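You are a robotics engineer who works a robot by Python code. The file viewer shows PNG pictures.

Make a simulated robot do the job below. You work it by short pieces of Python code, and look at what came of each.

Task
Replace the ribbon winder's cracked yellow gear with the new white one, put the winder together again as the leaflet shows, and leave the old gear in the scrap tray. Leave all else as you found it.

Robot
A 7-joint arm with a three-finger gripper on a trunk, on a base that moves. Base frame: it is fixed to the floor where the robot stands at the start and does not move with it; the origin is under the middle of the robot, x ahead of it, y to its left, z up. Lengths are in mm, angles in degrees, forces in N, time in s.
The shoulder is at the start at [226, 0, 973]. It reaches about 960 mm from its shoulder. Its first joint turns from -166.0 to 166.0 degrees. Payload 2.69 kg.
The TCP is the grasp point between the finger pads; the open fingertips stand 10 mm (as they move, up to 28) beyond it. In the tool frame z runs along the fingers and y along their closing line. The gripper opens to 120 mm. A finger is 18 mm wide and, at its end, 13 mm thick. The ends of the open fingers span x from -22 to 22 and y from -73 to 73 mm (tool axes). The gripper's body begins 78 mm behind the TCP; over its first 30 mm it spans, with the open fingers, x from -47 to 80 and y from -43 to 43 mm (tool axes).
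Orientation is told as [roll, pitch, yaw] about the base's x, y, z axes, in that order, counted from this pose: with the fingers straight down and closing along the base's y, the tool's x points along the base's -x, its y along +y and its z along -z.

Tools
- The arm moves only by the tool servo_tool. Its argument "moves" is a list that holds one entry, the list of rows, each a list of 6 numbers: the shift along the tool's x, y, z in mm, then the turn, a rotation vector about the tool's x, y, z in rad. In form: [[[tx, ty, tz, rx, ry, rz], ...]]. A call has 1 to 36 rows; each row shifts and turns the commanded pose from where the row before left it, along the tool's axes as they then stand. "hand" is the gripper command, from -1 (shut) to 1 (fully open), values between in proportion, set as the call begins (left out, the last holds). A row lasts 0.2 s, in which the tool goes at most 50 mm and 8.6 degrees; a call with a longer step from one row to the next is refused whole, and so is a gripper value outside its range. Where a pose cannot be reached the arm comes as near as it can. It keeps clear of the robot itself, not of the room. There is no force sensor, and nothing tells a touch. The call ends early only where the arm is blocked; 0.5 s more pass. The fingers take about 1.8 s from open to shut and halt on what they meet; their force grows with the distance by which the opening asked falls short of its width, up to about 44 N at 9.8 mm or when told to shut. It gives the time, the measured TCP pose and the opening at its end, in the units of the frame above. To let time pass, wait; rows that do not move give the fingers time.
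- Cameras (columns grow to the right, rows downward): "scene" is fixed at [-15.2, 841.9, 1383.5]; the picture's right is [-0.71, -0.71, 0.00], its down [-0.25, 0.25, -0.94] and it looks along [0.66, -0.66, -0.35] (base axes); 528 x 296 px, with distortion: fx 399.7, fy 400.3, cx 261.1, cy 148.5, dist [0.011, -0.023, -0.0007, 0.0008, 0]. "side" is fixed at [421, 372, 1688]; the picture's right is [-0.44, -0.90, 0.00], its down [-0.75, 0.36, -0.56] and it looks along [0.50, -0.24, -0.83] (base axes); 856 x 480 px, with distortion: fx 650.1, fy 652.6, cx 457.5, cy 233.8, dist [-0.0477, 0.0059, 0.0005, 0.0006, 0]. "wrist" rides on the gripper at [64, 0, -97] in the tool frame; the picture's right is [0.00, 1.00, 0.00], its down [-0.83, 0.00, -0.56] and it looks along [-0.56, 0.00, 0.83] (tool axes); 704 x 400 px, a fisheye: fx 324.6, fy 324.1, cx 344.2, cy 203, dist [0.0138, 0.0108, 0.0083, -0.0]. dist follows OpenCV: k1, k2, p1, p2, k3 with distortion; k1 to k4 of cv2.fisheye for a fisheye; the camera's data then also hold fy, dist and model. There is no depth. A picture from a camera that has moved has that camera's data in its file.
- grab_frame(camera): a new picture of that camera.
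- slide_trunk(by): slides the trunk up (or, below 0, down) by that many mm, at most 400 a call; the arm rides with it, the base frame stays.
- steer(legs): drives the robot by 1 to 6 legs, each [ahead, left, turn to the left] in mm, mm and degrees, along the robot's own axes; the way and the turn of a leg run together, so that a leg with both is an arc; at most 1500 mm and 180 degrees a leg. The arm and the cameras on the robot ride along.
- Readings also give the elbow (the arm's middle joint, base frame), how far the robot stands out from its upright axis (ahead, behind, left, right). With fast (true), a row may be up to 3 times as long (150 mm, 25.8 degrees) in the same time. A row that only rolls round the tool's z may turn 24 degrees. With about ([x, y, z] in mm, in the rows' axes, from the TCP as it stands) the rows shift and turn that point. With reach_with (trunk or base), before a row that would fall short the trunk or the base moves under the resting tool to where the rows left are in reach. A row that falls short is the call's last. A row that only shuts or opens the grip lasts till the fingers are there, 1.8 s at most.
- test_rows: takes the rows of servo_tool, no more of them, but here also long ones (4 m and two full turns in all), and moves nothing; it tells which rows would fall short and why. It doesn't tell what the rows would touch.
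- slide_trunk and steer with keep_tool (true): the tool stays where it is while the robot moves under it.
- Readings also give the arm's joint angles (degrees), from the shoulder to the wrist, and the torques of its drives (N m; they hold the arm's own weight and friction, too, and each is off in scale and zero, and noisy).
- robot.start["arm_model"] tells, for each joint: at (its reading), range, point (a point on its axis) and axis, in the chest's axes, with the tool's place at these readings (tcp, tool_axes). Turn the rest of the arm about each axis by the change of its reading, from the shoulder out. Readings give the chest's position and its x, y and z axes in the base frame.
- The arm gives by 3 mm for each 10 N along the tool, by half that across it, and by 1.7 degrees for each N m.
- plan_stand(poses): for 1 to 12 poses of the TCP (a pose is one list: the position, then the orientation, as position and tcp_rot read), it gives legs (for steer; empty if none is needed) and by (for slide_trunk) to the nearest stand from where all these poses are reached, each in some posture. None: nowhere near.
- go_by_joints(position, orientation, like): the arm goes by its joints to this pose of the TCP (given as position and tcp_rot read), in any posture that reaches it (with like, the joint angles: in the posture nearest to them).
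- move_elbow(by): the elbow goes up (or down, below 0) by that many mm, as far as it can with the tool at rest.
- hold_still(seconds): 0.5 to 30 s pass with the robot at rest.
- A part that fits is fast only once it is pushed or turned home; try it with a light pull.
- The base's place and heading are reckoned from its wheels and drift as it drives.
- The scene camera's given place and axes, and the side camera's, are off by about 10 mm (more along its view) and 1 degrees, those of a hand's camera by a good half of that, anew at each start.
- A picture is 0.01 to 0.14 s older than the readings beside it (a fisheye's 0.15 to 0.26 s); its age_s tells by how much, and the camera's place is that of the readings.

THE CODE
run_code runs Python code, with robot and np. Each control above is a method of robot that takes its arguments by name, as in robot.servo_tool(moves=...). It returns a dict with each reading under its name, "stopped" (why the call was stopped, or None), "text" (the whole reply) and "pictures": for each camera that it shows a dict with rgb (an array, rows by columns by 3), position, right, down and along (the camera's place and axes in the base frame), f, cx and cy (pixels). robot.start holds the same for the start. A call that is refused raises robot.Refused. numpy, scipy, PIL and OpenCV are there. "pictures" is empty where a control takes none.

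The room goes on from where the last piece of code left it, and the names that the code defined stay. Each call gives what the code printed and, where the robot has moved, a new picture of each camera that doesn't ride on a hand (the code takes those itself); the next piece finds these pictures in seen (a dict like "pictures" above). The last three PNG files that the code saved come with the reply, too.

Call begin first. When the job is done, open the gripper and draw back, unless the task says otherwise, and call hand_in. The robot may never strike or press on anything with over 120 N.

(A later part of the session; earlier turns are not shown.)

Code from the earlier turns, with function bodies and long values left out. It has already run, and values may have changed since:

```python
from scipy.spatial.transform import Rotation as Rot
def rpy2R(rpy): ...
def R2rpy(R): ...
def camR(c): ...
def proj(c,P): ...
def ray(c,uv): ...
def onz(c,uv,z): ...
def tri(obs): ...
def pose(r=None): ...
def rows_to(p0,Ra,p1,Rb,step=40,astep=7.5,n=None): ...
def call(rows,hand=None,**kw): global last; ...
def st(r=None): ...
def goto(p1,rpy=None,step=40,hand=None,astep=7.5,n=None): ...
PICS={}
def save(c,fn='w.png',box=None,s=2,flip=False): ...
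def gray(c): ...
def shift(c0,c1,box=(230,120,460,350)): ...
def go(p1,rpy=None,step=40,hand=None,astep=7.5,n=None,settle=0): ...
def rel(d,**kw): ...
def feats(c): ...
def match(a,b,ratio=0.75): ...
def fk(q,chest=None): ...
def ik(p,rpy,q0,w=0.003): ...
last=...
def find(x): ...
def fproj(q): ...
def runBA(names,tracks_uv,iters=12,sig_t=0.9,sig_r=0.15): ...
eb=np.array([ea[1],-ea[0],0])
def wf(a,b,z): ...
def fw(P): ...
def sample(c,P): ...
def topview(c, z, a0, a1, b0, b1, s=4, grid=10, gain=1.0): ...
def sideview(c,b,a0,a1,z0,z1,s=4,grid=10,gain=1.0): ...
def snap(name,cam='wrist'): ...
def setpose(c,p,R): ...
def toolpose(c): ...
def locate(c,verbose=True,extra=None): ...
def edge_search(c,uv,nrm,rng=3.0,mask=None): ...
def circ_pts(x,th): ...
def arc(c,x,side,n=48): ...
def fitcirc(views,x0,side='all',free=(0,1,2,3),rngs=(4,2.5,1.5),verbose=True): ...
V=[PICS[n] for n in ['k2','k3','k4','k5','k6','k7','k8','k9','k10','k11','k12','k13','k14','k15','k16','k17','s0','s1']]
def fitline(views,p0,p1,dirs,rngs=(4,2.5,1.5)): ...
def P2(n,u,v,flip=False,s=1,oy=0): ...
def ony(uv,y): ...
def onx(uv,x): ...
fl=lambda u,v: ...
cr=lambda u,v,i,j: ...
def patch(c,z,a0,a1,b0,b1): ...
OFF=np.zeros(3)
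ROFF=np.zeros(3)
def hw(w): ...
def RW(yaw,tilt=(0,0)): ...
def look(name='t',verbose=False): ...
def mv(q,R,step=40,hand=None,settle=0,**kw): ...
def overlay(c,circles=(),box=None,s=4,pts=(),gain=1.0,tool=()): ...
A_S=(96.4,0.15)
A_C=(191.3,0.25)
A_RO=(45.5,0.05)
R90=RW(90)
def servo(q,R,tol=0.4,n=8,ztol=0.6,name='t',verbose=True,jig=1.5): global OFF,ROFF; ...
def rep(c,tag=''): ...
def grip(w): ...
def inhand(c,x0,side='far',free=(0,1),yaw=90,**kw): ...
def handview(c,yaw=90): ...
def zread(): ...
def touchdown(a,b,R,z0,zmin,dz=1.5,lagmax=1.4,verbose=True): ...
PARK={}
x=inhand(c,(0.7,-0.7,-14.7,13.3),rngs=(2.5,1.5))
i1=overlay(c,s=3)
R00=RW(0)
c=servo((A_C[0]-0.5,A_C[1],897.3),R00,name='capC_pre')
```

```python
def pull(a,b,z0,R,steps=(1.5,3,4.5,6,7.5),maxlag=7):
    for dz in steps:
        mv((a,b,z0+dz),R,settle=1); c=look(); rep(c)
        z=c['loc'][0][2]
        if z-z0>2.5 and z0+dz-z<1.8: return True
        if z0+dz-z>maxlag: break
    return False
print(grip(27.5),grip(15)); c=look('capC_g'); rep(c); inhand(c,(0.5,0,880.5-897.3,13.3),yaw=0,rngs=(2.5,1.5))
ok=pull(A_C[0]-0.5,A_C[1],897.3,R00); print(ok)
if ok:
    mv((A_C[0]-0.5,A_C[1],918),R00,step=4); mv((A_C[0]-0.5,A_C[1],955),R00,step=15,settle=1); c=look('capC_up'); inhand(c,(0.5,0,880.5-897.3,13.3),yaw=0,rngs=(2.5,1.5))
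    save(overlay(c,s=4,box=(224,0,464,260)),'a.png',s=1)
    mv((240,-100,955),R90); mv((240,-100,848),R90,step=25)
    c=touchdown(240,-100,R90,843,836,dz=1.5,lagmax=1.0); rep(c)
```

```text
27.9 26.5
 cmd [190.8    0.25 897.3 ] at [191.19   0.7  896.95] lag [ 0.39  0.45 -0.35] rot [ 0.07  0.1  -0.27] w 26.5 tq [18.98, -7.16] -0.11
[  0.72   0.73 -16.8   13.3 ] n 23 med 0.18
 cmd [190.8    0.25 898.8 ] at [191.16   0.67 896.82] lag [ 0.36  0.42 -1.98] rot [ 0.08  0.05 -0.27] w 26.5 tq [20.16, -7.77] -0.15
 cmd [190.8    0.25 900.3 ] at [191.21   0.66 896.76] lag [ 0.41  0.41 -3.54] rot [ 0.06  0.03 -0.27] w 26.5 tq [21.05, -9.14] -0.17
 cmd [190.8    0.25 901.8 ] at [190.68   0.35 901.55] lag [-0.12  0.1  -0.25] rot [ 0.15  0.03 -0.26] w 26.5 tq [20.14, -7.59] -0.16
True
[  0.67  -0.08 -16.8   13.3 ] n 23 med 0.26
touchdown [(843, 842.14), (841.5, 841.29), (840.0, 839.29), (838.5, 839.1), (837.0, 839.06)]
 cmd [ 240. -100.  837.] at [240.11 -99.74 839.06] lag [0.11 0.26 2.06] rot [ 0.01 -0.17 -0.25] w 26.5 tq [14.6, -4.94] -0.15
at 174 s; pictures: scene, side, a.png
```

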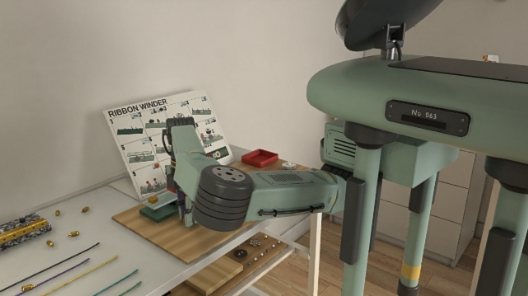

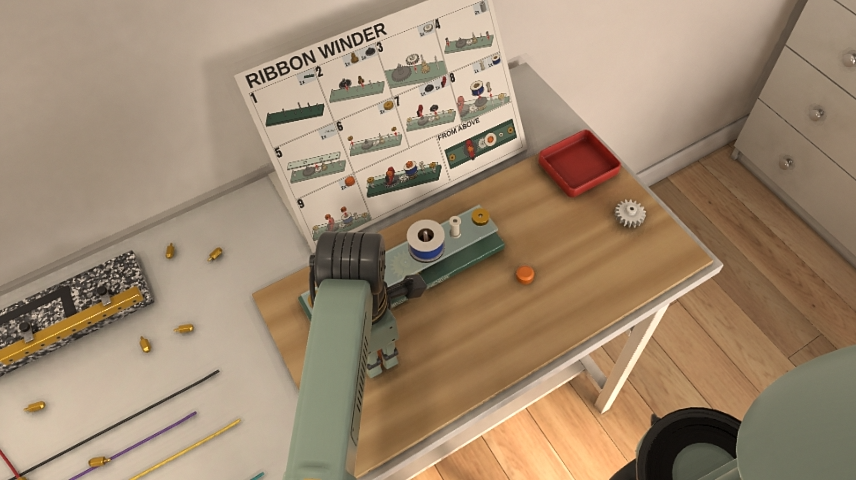

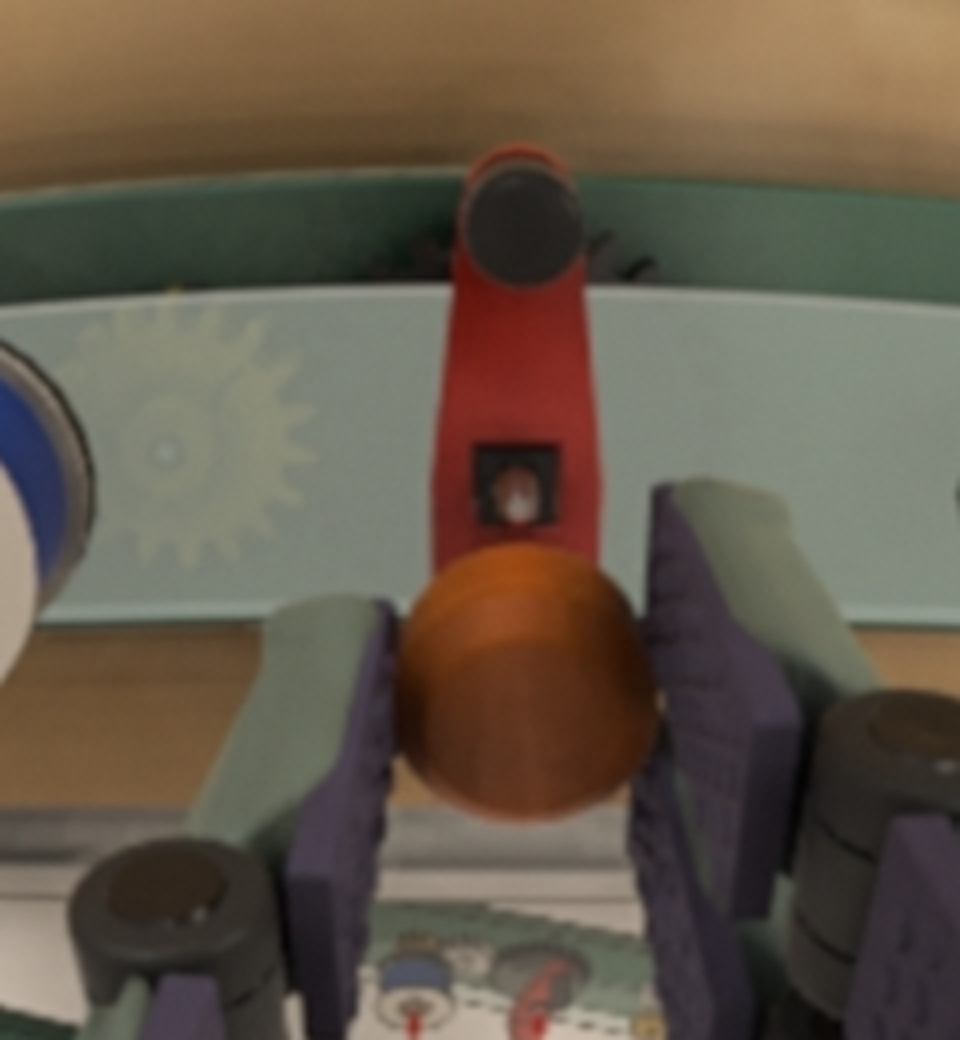

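```python
mv((240,-100,838.8),R90); grip(28); grip(40); c=look('capC_rel'); x=inhand(c,(0.7,-0.7,-16.5,13.3),rngs=(2.5,1.5)); i1=overlay(c,s=3)
PARK['capC']=fw(c['loc'][0])+x[:3]; print(PARK)
mv((240,-100,870),R90,step=10); mv((240,-100,950),R90); mv((*A_S,950),R90,hand=hw(70))
mv((*A_S,935),R90); c=servo((*A_S,935),R90,tol=0.6,name='pinS1')
print('bore',end=' '); fitcirc([c,PICS['capS_up']],(*A_S,890.3,11.7),'all',free=(0,1,3))
mv((A_S[0],0.5,898),R90,step=8); c=servo((A_S[0],0.5,898),R90,name='spool_pre')
save(np.hstack([i1,overlay(c,[(*A_S,890.35,28),(*A_S,890.35,11.7)],s=3)]),'a.png',s=1)
```

```text
[  1.    -1.06 -16.5   13.3 ] n 22 med 0.3
{'capS': array([ -18.97, -100.97,  822.29]), 'capC': array([ 240.48, -100.81,  821.55])}
servo it 4 at [ 96.46   0.14 935.2 ] rot err [ 0.05 -0.23  0.04] OFF [ 1.6   0.17 -0.46] [ 0.08  0.21 -0.2 ]
bore [ 96.06   0.09 890.3   11.9 ] n 90 med 0.08
servo it 7 at [ 96.31   0.56 897.7 ] rot err [ 0.04 -0.27  0.05] OFF [ 1.13  0.53 -0.28] [ 0.15 -0.04 -0.11]
at 196 s; pictures: scene, side, a.png
```

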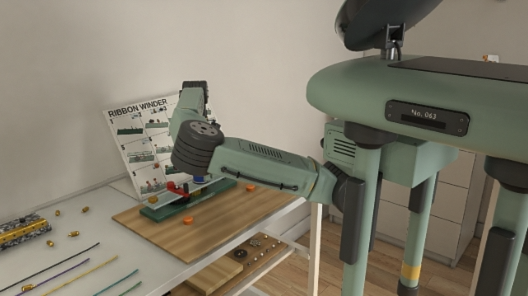

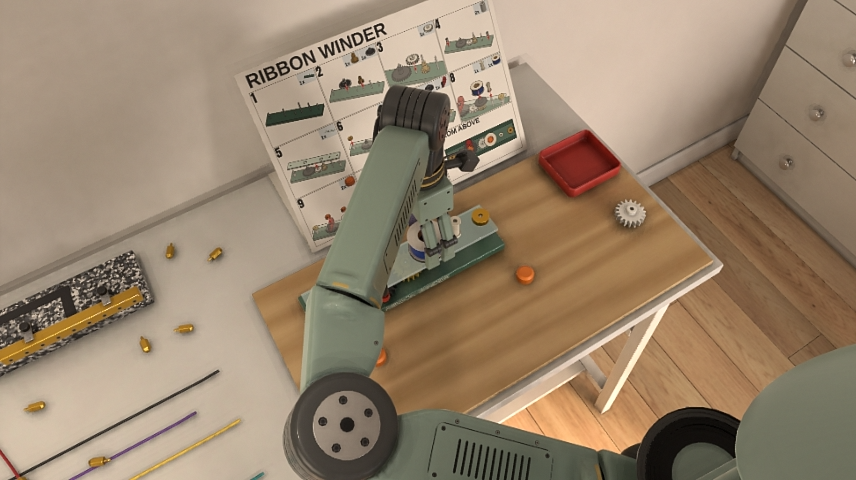

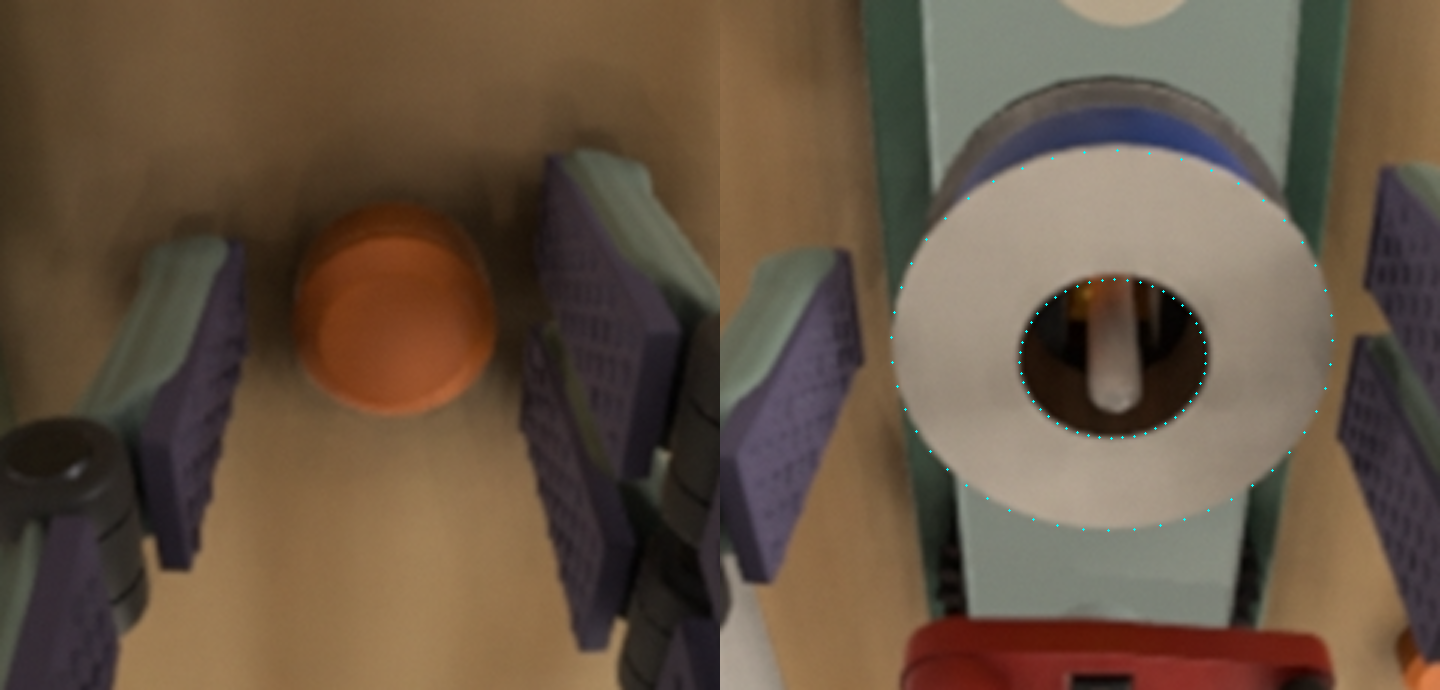

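```python
def servo(q,R,tol=0.4,n=8,ztol=0.6,name='t',verbose=True,jig=1.5):
    global OFF,ROFF
    q=np.array(q,float)
    for i in range(n):
        if i: mv(q+(0,0,jig),R)
        mv(q,R,settle=1); c=look(name); p,Rm=c['loc']; e=wf(*q)-p; er=np.degrees(Rot.from_matrix(R@Rm.T).as_rotvec())
        ok=np.hypot(*e[:2])<tol and abs(e[2])<ztol and np.abs(er).max()<0.4
        if ok or i==n-1: break
        OFF=OFF+(0.7 if np.linalg.norm(e)>1.3 else 0.35)*e; ROFF=ROFF+0.3*er
    if verbose: print('servo it',i,'at',fw(p),'rot err',er,'OFF',OFF,ROFF)
    return c
print(grip(57),grip(49)); c=look('spool_g'); rep(c); inhand(c,(0,-0.4,890.35-897.7,11.9),'all',rngs=(2.5,1.5))
ok=pull(A_S[0],0.5,898,R90,steps=(2,4,6)); print(ok)
if ok:
    mv((A_S[0],0.5,945),R90,step=5); mv((A_S[0],0.5,965),R90,step=15); mv((A_S[0]+45,0.5,965),R90,settle=1); c=look('spool_up'); inhand(c,(0,-0.4,890.35-897.7,11.9),'all',rngs=(2.5,1.5))
    save(overlay(c,s=4,box=(224,0,464,300)),'a.png',s=1)
```

```text
56.7 54.6
 cmd [ 96.4   0.5 898. ] at [ 96.66   0.33 897.33] lag [ 0.26 -0.17 -0.67] rot [ 0.19  0.07 -0.06] w 54.6 tq [18.0, -6.89] -0.13
[-0.34 -0.9  -7.35 11.9 ] n 48 med 0.29
 cmd [ 96.4   0.5 900. ] at [ 96.58   0.28 898.33] lag [ 0.18 -0.22 -1.67] rot [ 0.14  0.12 -0.05] w 54.6 tq [18.44, -7.03] -0.08
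 cmd [ 96.4   0.5 902. ] at [ 96.66   0.23 900.34] lag [ 0.26 -0.27 -1.66] rot [ 0.18  0.06 -0.05] w 54.6 tq [18.42, -6.96] -0.13
 cmd [ 96.4   0.5 904. ] at [ 96.76   0.16 902.12] lag [ 0.36 -0.34 -1.88] rot [ 0.15  0.1  -0.08] w 54.6 tq [18.69, -6.9] -0.05
False
at 200 s; pictures: scene, side
```

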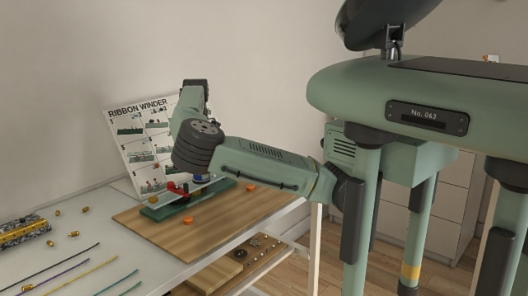

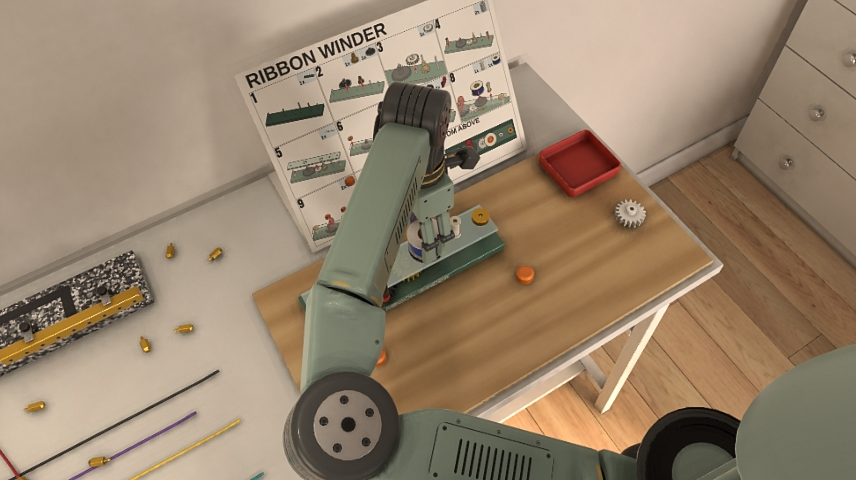

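```python
ims=[overlay(PICS['spool_g'],s=3,gain=1.3)]
for z in (908,914):
    mv((A_S[0],0.5,z),R90,step=3,settle=1); c=look(); rep(c)
ims.append(overlay(c,[(*A_S,856,28)],s=3,gain=1.3)); save(np.hstack(ims),'a.png',s=1)
inhand(c,(0,-0.4,890.35-897.7,11.9),'all',rngs=(2.5,1.5))
```

```text
cmd [ 96.4   0.5 908. ] at [ 96.7    0.17 906.6 ] lag [ 0.3  -0.33 -1.4 ] rot [ 0.15  0.06 -0.05] w 54.6 tq [18.81, -7.15] -0.07
 cmd [ 96.4   0.5 914. ] at [ 96.61   0.32 912.8 ] lag [ 0.21 -0.18 -1.2 ] rot [ 0.14  0.04 -0.03] w 54.6 tq [18.77, -7.41] -0.08
[-0.33 -0.92 -7.35 11.9 ] n 48 med 0.33
at 202 s; pictures: scene, side, a.png
```

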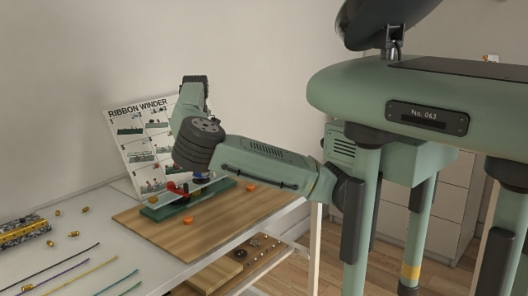

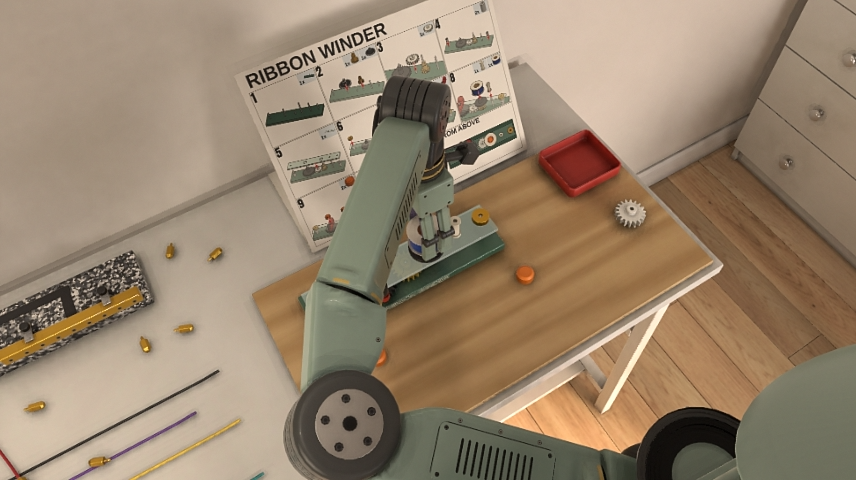

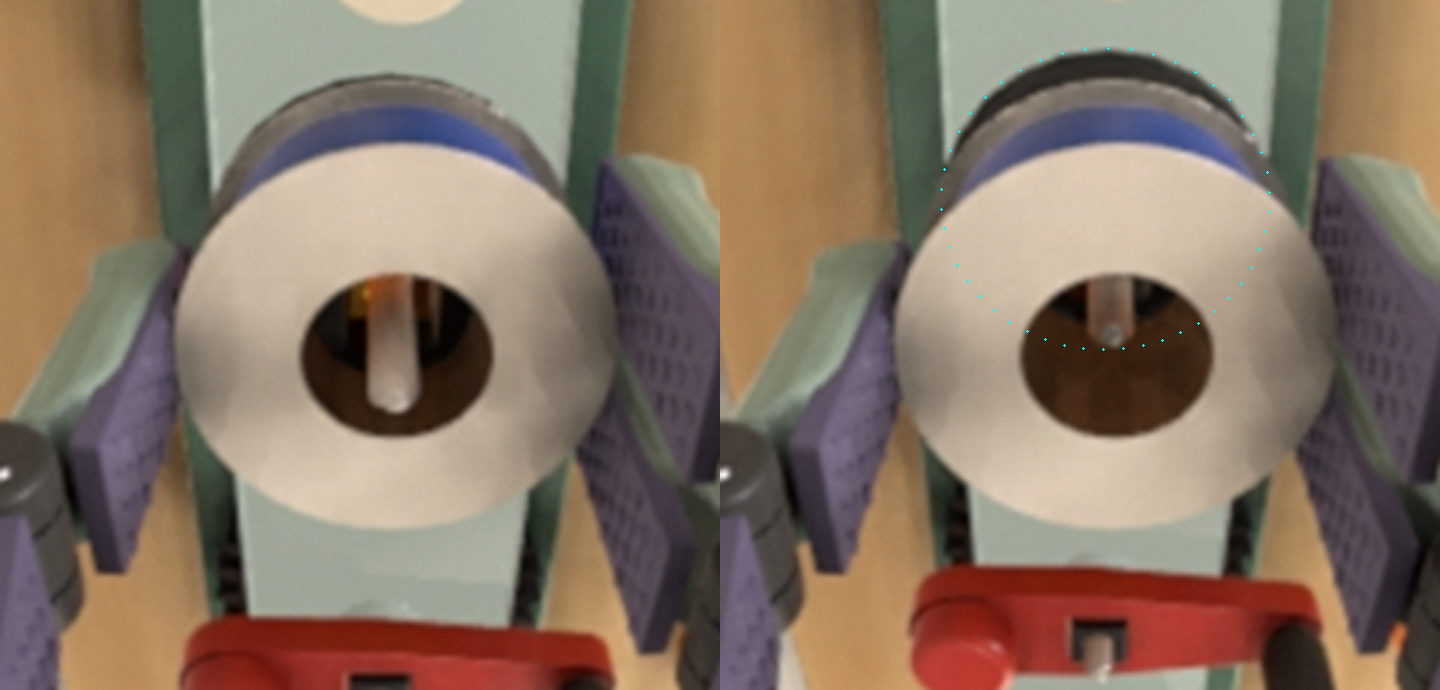

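```python
mv((A_S[0],0.5,945),R90,step=6); mv((A_S[0],0.5,965),R90,step=15)
mv((45,-100,965),R90); mv((45,-100,858),R90,step=25)
c=touchdown(45,-100,R90,853,843,dz=1.5,lagmax=1.0); rep(c); zc=c['loc'][0][2]
mv((45,-100,zc-0.3),R90); grip(56); grip(70); c=look('spool_rel'); x=inhand(c,(0,-0.7,890.35-897.7,11.9),'all',rngs=(2.5,1.5)); i1=overlay(c,s=3)
PARK['spool']=fw(c['loc'][0])+x[:3]; print(PARK)
mv((45,-100,890),R90,step=10); mv((45,-100,950),R90); mv((A_S[0]+20,0,945),R90,settle=1); c1=look('pl1')
mv((A_S[0]-10,0,935),R90,settle=1); c2=look('pl2')
save(np.vstack([np.hstack([i1,overlay(c1,s=3,box=(224,0,464,230),gain=1.4)]),overlay(c2,s=6,box=(224,60,464,230),gain=1.4)]),'a.png',s=1)
```

```text
touchdown [(853, 852.6), (851.5, 851.17), (850.0, 849.86), (848.5, 848.33), (847.0, 847.59), (845.5, 847.68)]
 cmd [  45.  -100.   845.5] at [ 44.57 -99.7  847.68] lag [-0.43  0.3   2.18] rot [ 0.11  0.19 -0.07] w 54.6 tq [13.6, -4.91] -0.12
[ 0.22 -0.61 -7.35 11.9 ] n 48 med 0.37
{'capS': array([ -18.97, -100.97,  822.29]), 'capC': array([ 240.48, -100.81,  821.55]), 'spool': array([  44.73, -100.29,  838.83])}
at 217 s; pictures: scene, side, a.png
```

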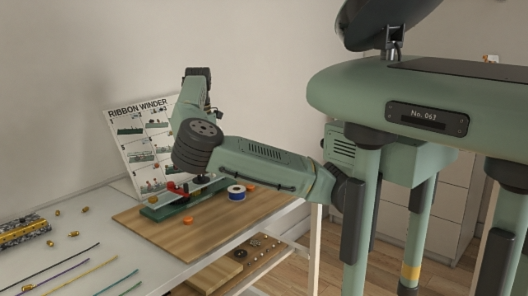

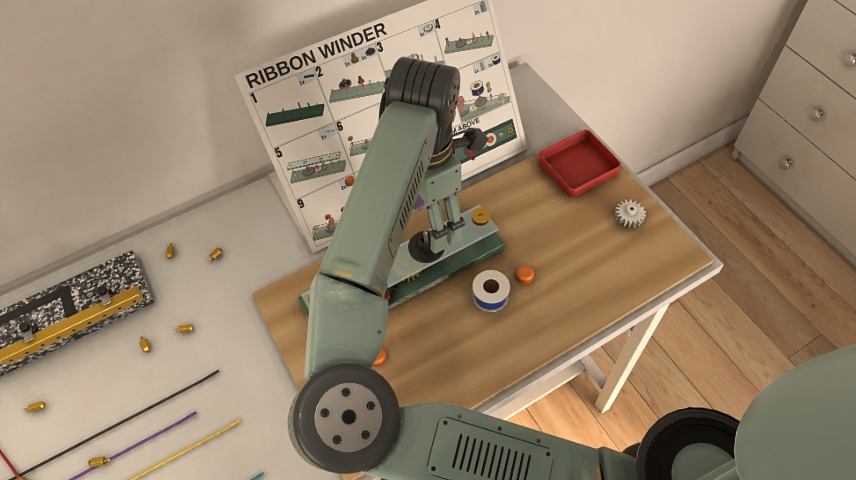

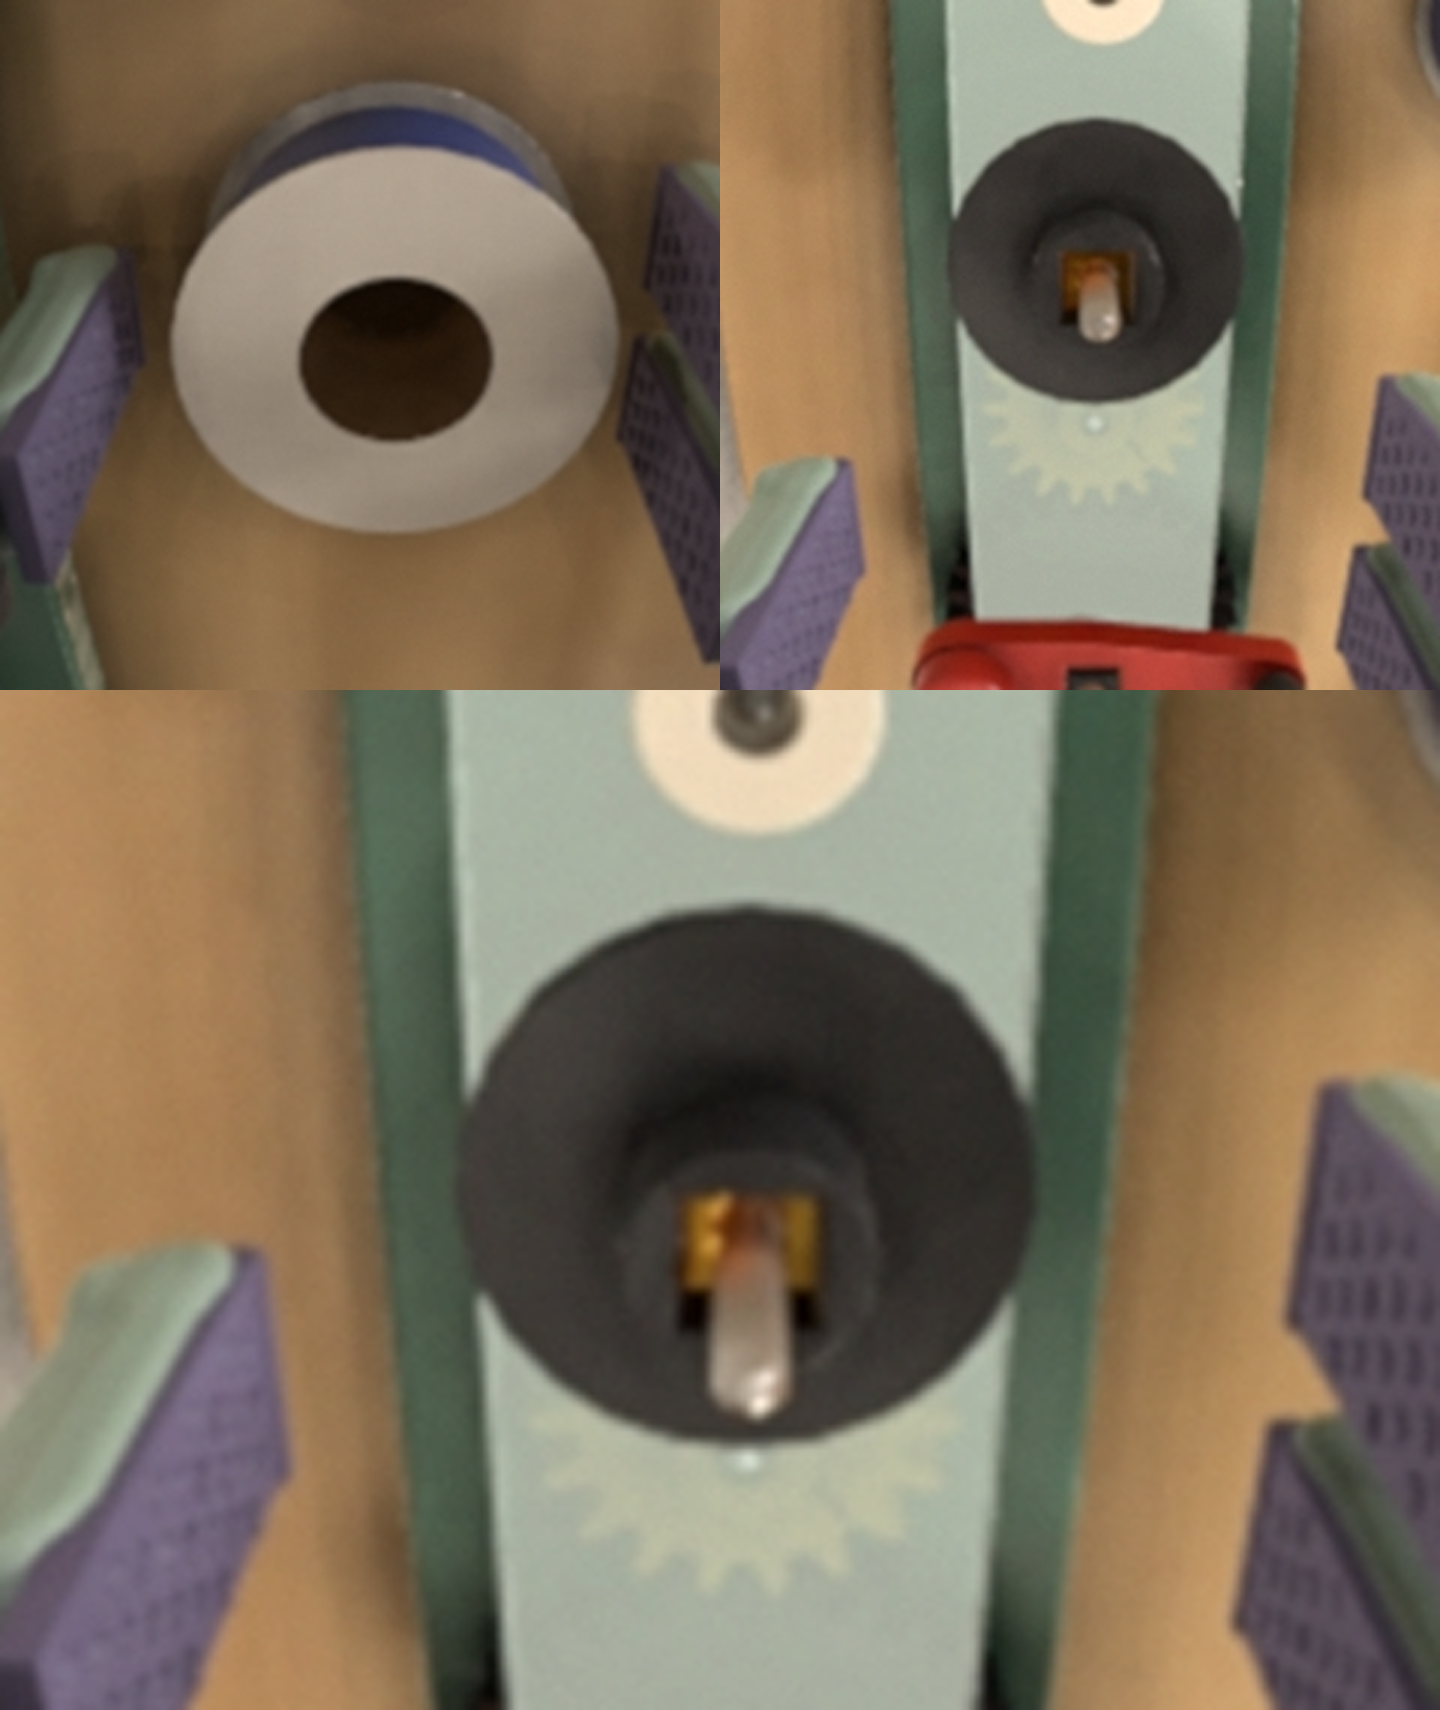

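```python
print('pad root',onx(cr(247,832,1,0),9),onx(cr(526,766,1,0),22))
print('disc top',end=' '); fitcirc([PICS['pl1'],PICS['pl2']],(*A_S,860.3,28),'far',free=(0,1,3))
for n,uv in [('hole near-left',[('pl1',(224+(1062-720-1)/3,(254-1)/3)),('pl2',(224+(679-2.5)/6,60+(1195-690-2.5)/6))]),('hole far-right',[('pl1',(224+(1132-720-1)/3,(323-1)/3)),('pl2',(224+(823-2.5)/6,60+(1330-690-2.5)/6))]),('pin tip',[('pl1',(224+(1100-720-1)/3,(328-1)/3)),('pl2',(224+(750-2.5)/6,60+(1392-690-2.5)/6))])]:
    p,e=tri([(PICS[a],b) for a,b in uv]); print(n,fw(p),e)
mv((*A_RO,935),R90,hand=hw(32)); c=servo((A_RO[0],0.9,922),R90,tol=0.6)
mv((A_RO[0],0.9,890),R90,step=8); c=servo((A_RO[0]-0.2,0.9,883.3),R90,name='roller_pre')
save(overlay(c,[(*A_RO,889.1,8.9),(*A_RO,889,3.1),(*A_RO,854.4,8.9)],s=4),'a.png',s=1)
```

```text
pad root [  9.   -18.06 -21.61] [ 22.    20.04 -24.29]
disc top [ 96.41   0.34 860.3   27.69] n 48 med 0.15
hole near-left [ 91.24   6.26 871.89] [array([-0.1, -0. ]), array([0.1, 0. ])]
hole far-right [102.81  -6.32 875.59] [array([0.6, 0. ]), array([-0.6, -0. ])]
pin tip [ 97.06   0.03 897.32] [array([-0.1, -0. ]), array([0.1, 0. ])]
servo it 2 at [ 45.32   0.82 922.2 ] rot err [-0.19 -0.15  0.04] OFF [ 1.69  0.72 -0.95] [ 0.01 -0.11 -0.08]
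servo it 2 at [ 45.26   1.19 883.68] rot err [0.09 0.22 0.01] OFF [ 0.92  0.84 -0.21] [-0.04 -0.06 -0.07]
at 225 s; pictures: scene, side, a.png
```

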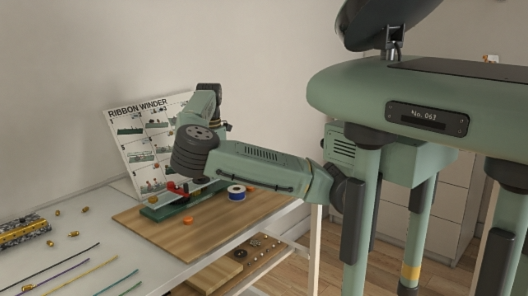

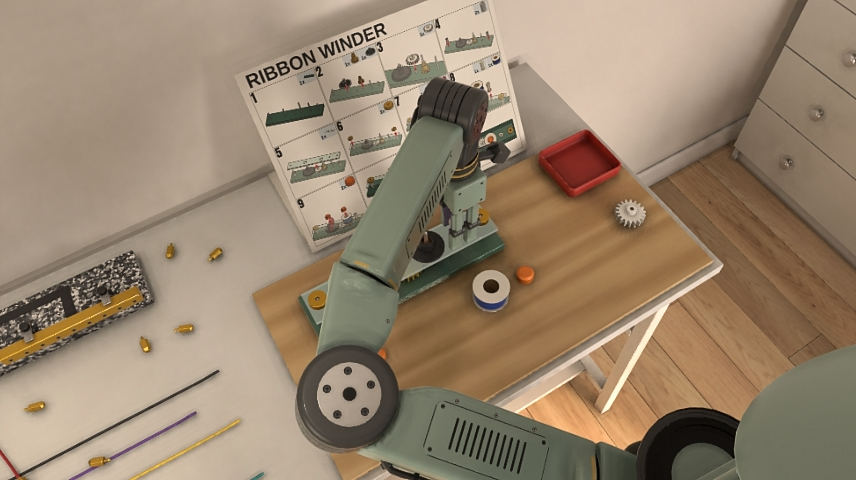

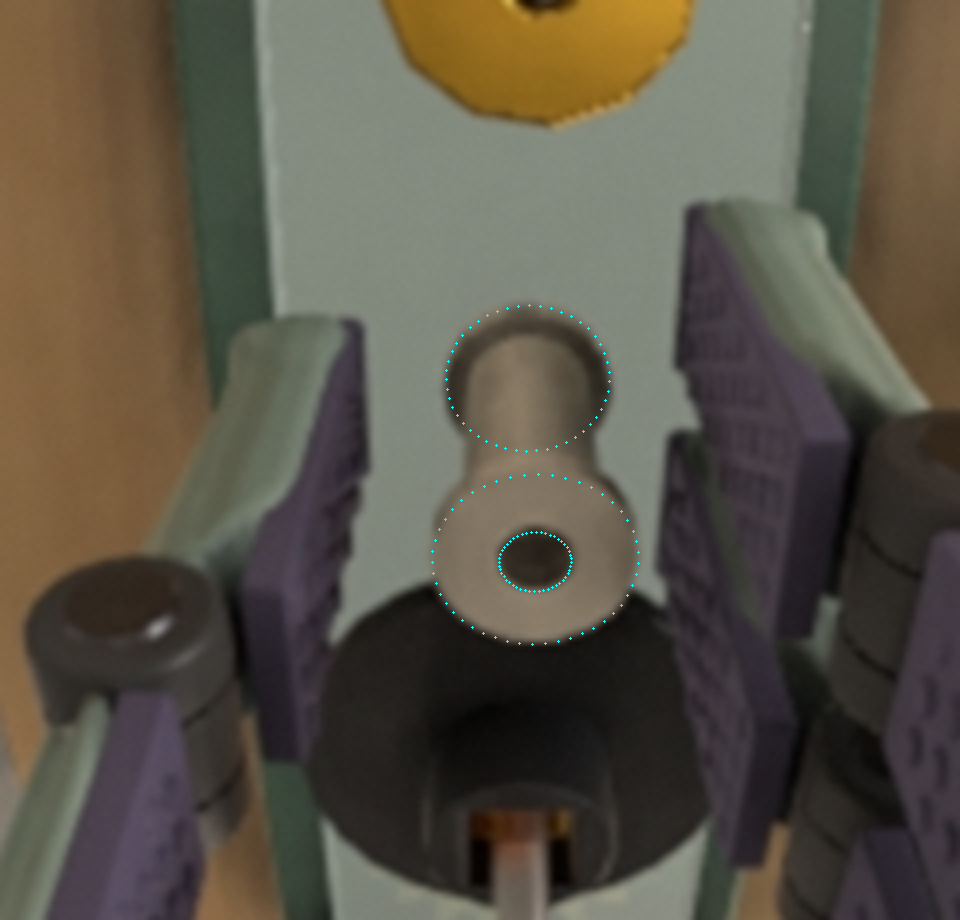

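```python
c=servo((A_RO[0]-0.2,0.9,882.6),R90,name='roller_pre')
print(grip(18.5),grip(11)); c=look('roller_g'); rep(c); zr=c['loc'][0][2]
inhand(c,(0,-0.9,889-zr,3.1),'all',rngs=(2.5,1.5)); inhand(c,(0,-0.9,854.4-zr,8.9),'near',rngs=(2.5,1.5)); i1=overlay(c,s=3)
for z in (885,888,894):
    mv((A_RO[0]-0.2,0.9,z),R90,step=3,settle=1); c=look(); rep(c)
if z-c['loc'][0][2]<2.5:
    mv((A_RO[0]-0.2,0.9,925),R90,step=5); mv((A_RO[0]-0.2,0.9,955),R90,step=15,settle=1); c=look('roller_up')
    inhand(c,(0,-0.9,889-zr,3.1),'all',rngs=(2.5,1.5)); inhand(c,(0,-0.9,854.4-zr,8.9),'near',rngs=(2.5,1.5))
save(np.hstack([i1,overlay(c,s=3)]),'a.png',s=1)
```

```text
servo it 0 at [ 45.09   0.83 882.44] rot err [0.11 0.23 0.02] OFF [ 0.92  0.84 -0.21] [-0.04 -0.06 -0.07]
18.7 15.0
 cmd [ 45.3   0.9 882.6] at [ 45.01   0.77 882.39] lag [-0.29 -0.13 -0.21] rot [-0.12 -0.22  0.  ] w 15.0 tq [17.96, -6.83] -0.07
[ 0.17 -1.23  6.61  3.1 ] n 48 med 0.21
[  0.49  -1.04 -27.99   8.9 ] n 20 med 0.13
 cmd [ 45.3   0.9 885. ] at [ 45.02   0.67 883.11] lag [-0.28 -0.23 -1.89] rot [-0.14 -0.23 -0.02] w 15.0 tq [18.67, -7.18] -0.1
 cmd [ 45.3   0.9 888. ] at [ 45.     0.72 887.69] lag [-0.3  -0.18 -0.31] rot [-0.13 -0.22 -0.01] w 15.0 tq [19.03, -7.18] -0.15
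 cmd [ 45.3   0.9 894. ] at [ 45.12   0.76 892.42] lag [-0.18 -0.14 -1.58] rot [-0.16 -0.16 -0.02] w 15.0 tq [18.75, -7.2] -0.07
[ 0.02 -1.16  6.61  3.1 ] n 48 med 0.32
[  1.66  -1.39 -27.99   8.9 ] n 16 med 0.2
at 232 s; pictures: scene, side, a.png
```

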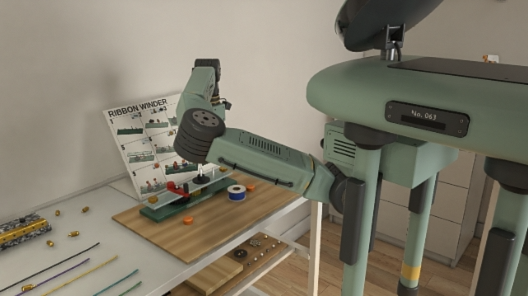

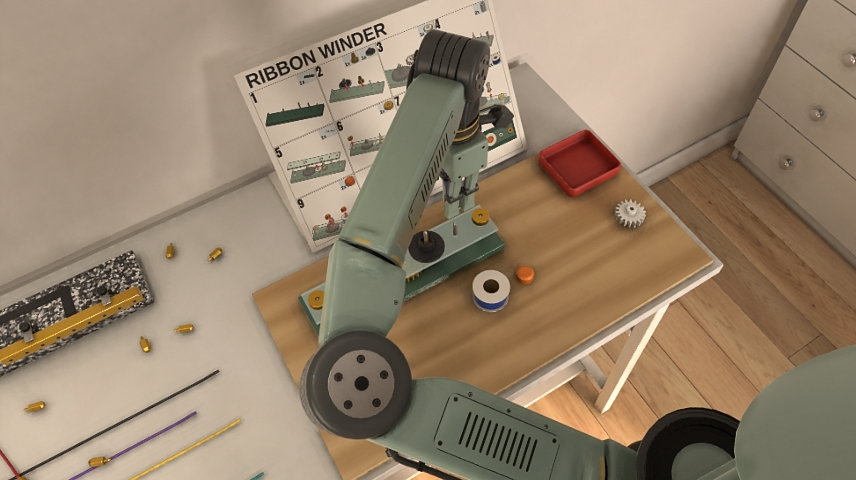

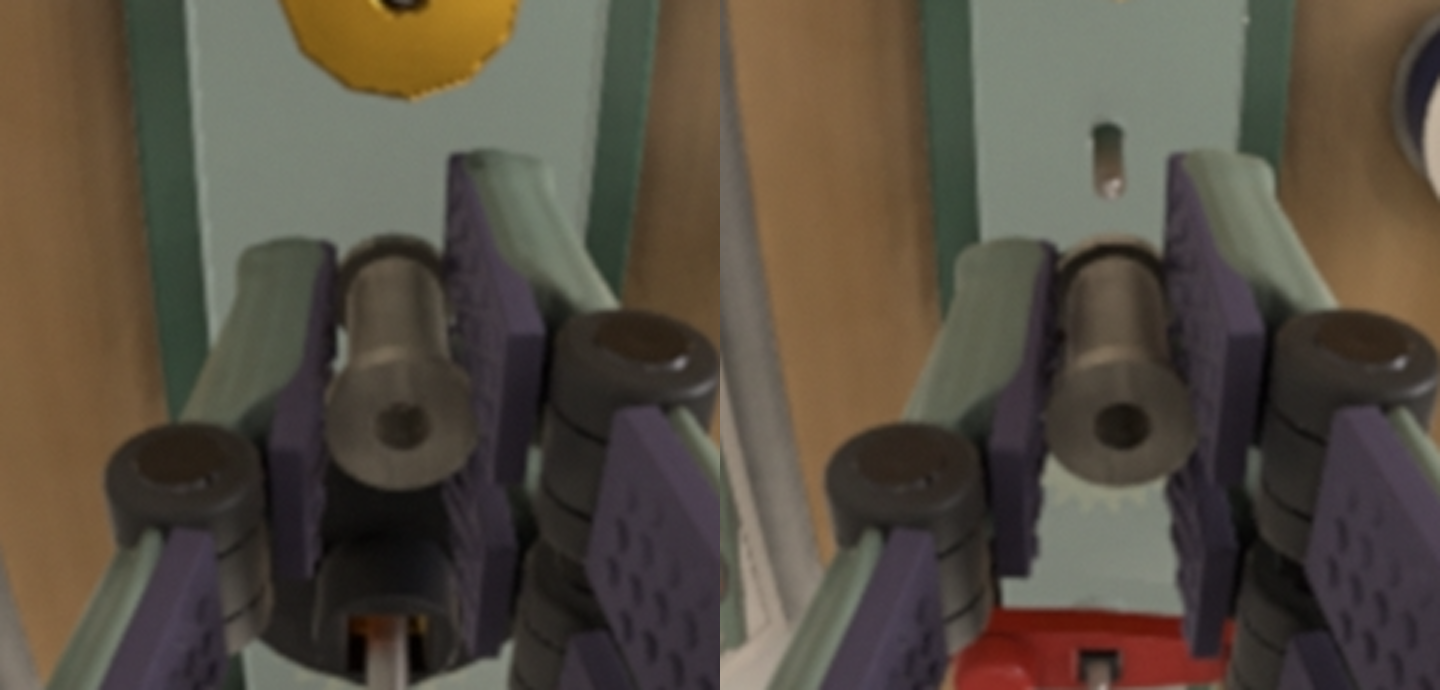

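```python
mv((110,-100,955),R90); mv((110,-100,848),R90,step=25)
c=touchdown(110,-100,R90,843,835,dz=1.5,lagmax=1.0); rep(c); zc=c['loc'][0][2]
mv((110,-100,zc),R90); grip(17); grip(30); c=look('roller_rel'); x=inhand(c,(0,-1.1,6.6,3.1),'all',rngs=(3.5,1.5)); i1=overlay(c,s=3)
PARK['roller']=fw(c['loc'][0])+x[:3]; print(PARK)
mv((110,-100,890),R90,step=8); mv((110,-100,950),R90); mv((*A_C,950),R00,hand=hw(40)); c=servo((*A_C,925),R00,tol=0.8,name='cr1')
mv((A_C[0],25,915),R00,settle=1); look('cr2'); mv((*A_C,925),R00)
save(np.hstack([i1,overlay(c,s=3,box=(224,20,464,250))]),'a.png',s=1)
save(np.hstack([topview(PICS[n],868,165,220,-55,50,s=8,grid=5,gain=1.4) for n in ('cr1','cr2','capC_up')]),'b.png',s=1)
```

```text
touchdown [(843, 843.4), (841.5, 842.1), (840.0, 840.6), (838.5, 838.66), (837.0, 838.72)]
 cmd [ 110. -100.  837.] at [ 109.54 -100.44  838.72] lag [-0.46 -0.44  1.72] rot [-0.05 -0.06 -0.07] w 15.0 tq [13.94, -4.89] -0.14
[ 0.02 -1.17  6.6   3.1 ] n 48 med 0.34
{'capS': array([ -18.97, -100.97,  822.29]), 'capC': array([ 240.48, -100.81,  821.55]), 'spool': array([  44.73, -100.29,  838.83]), 'roller': array([ 109.61, -101.41,  845.43])}
servo it 2 at [191.95   0.34 925.57] rot err [ 0.03 -0.18 -0.04] OFF [ 1.35  0.84 -0.19] [-0.03 -0.17 -0.07]
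at 249 s; pictures: scene, side, a.png, b.png
```

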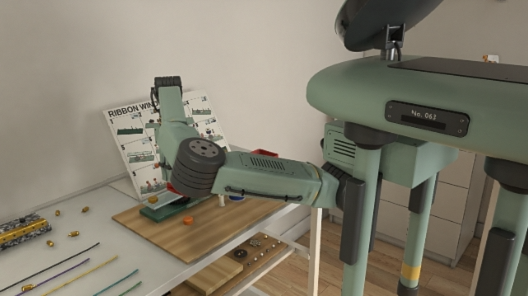

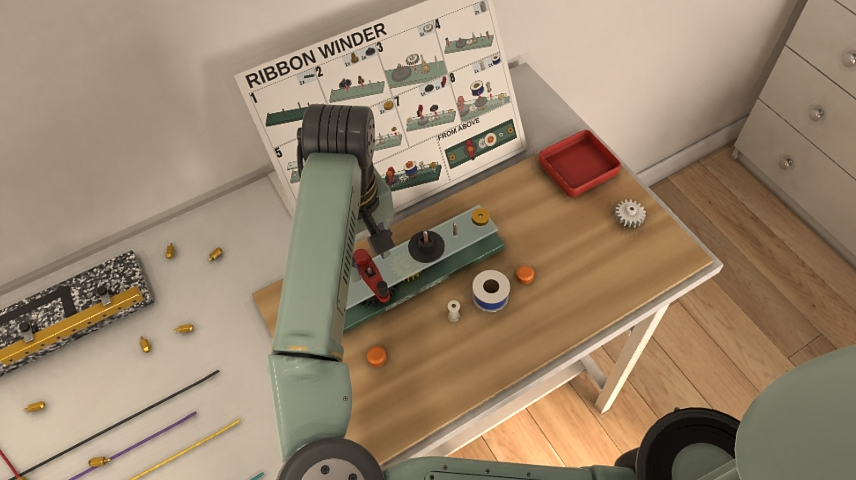

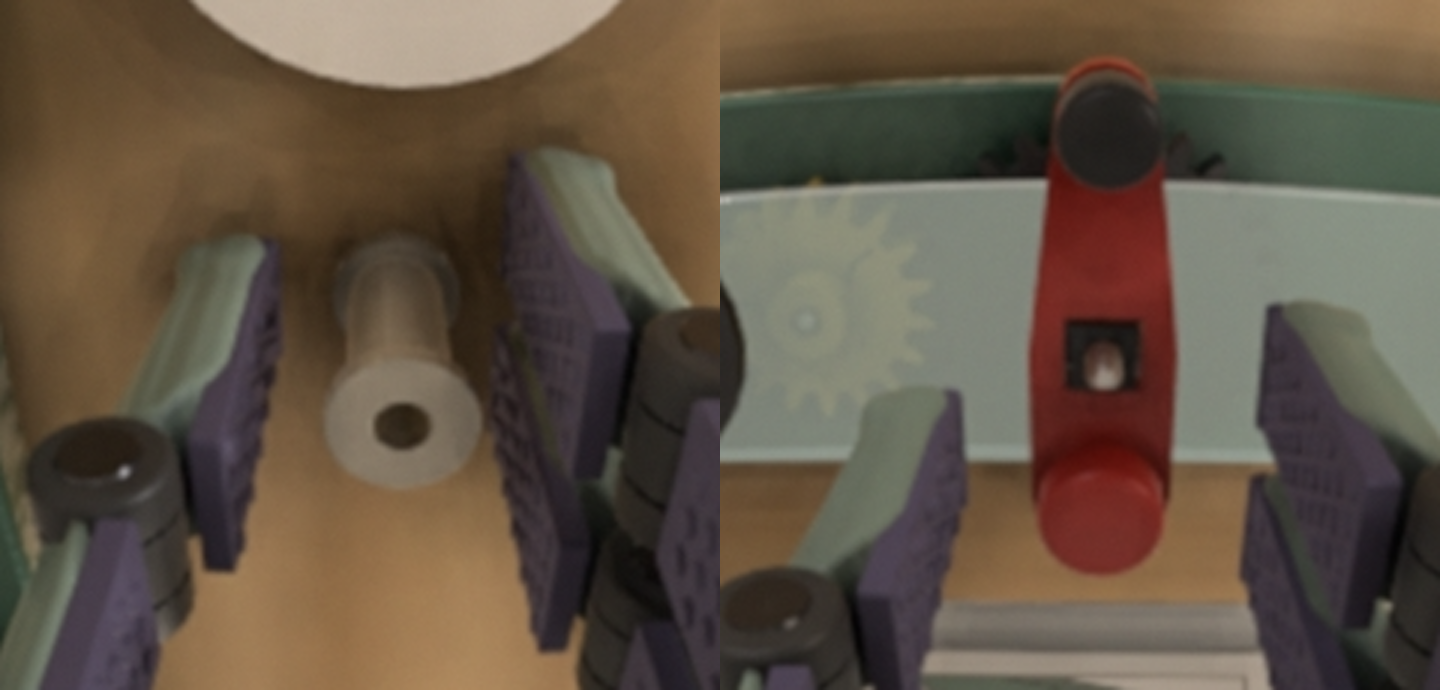

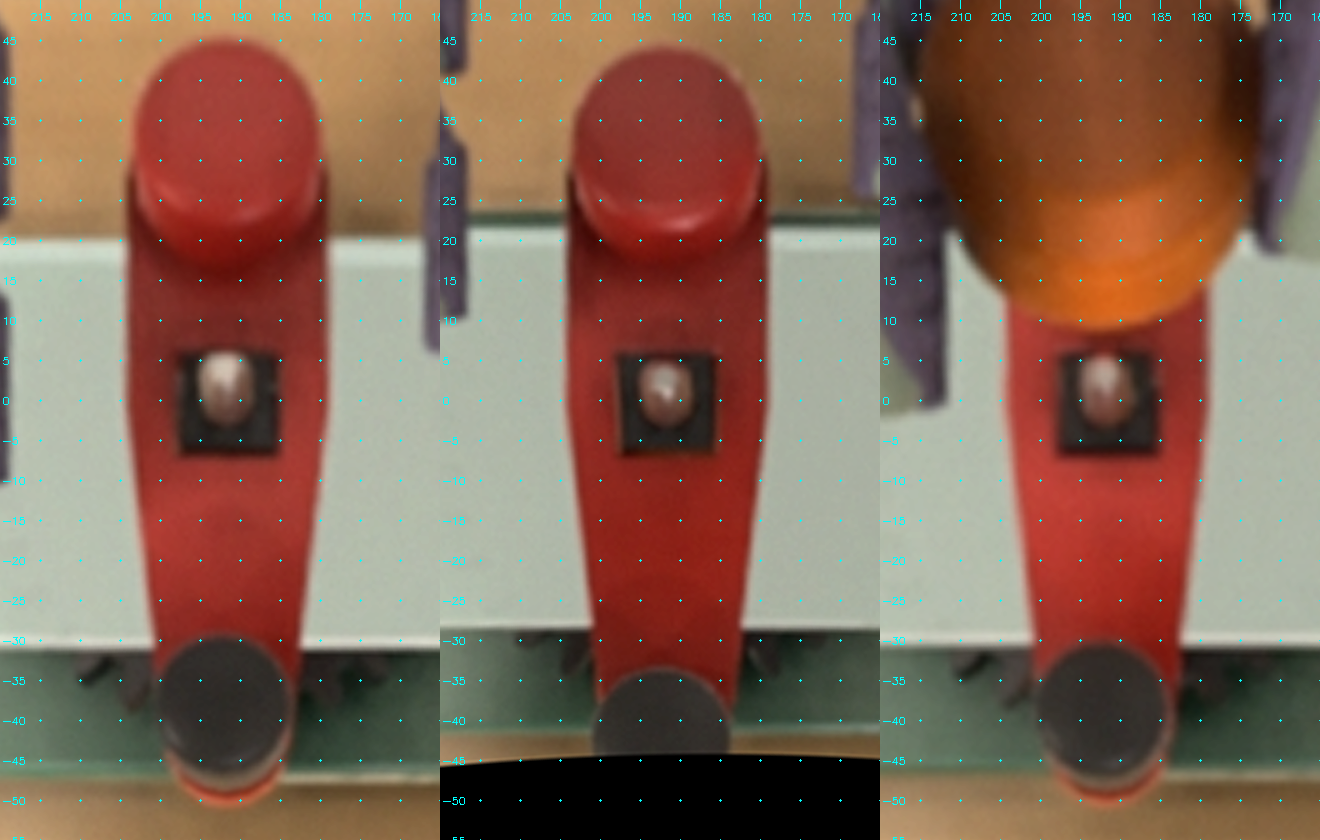

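```python
def onb(c,uv,b):
    d=ray(c,uv)[0]; return fw(c['position']+d*(b-fw(c['position'])[1])/(d@eb))
for v in (1460,1488): print(onb(*P2('s1',733,v,1,2,800),-50))
mv((A_C[0],13,925),R00); mv((A_C[0],13,895),R00,step=8); c=servo((A_C[0]+0.1,13,888),R00,name='crank_pre')
save(overlay(c,s=4,box=(224,0,464,260)),'a.png',s=1)
```

```text
[192.23 -50.   866.82]
[191.99 -50.   857.68]
servo it 0 at [191.61  12.85 887.71] rot err [ 0.11  0.26 -0.07] OFF [ 1.35  0.84 -0.19] [-0.03 -0.17 -0.07]
at 252 s; pictures: scene, side, a.png
```

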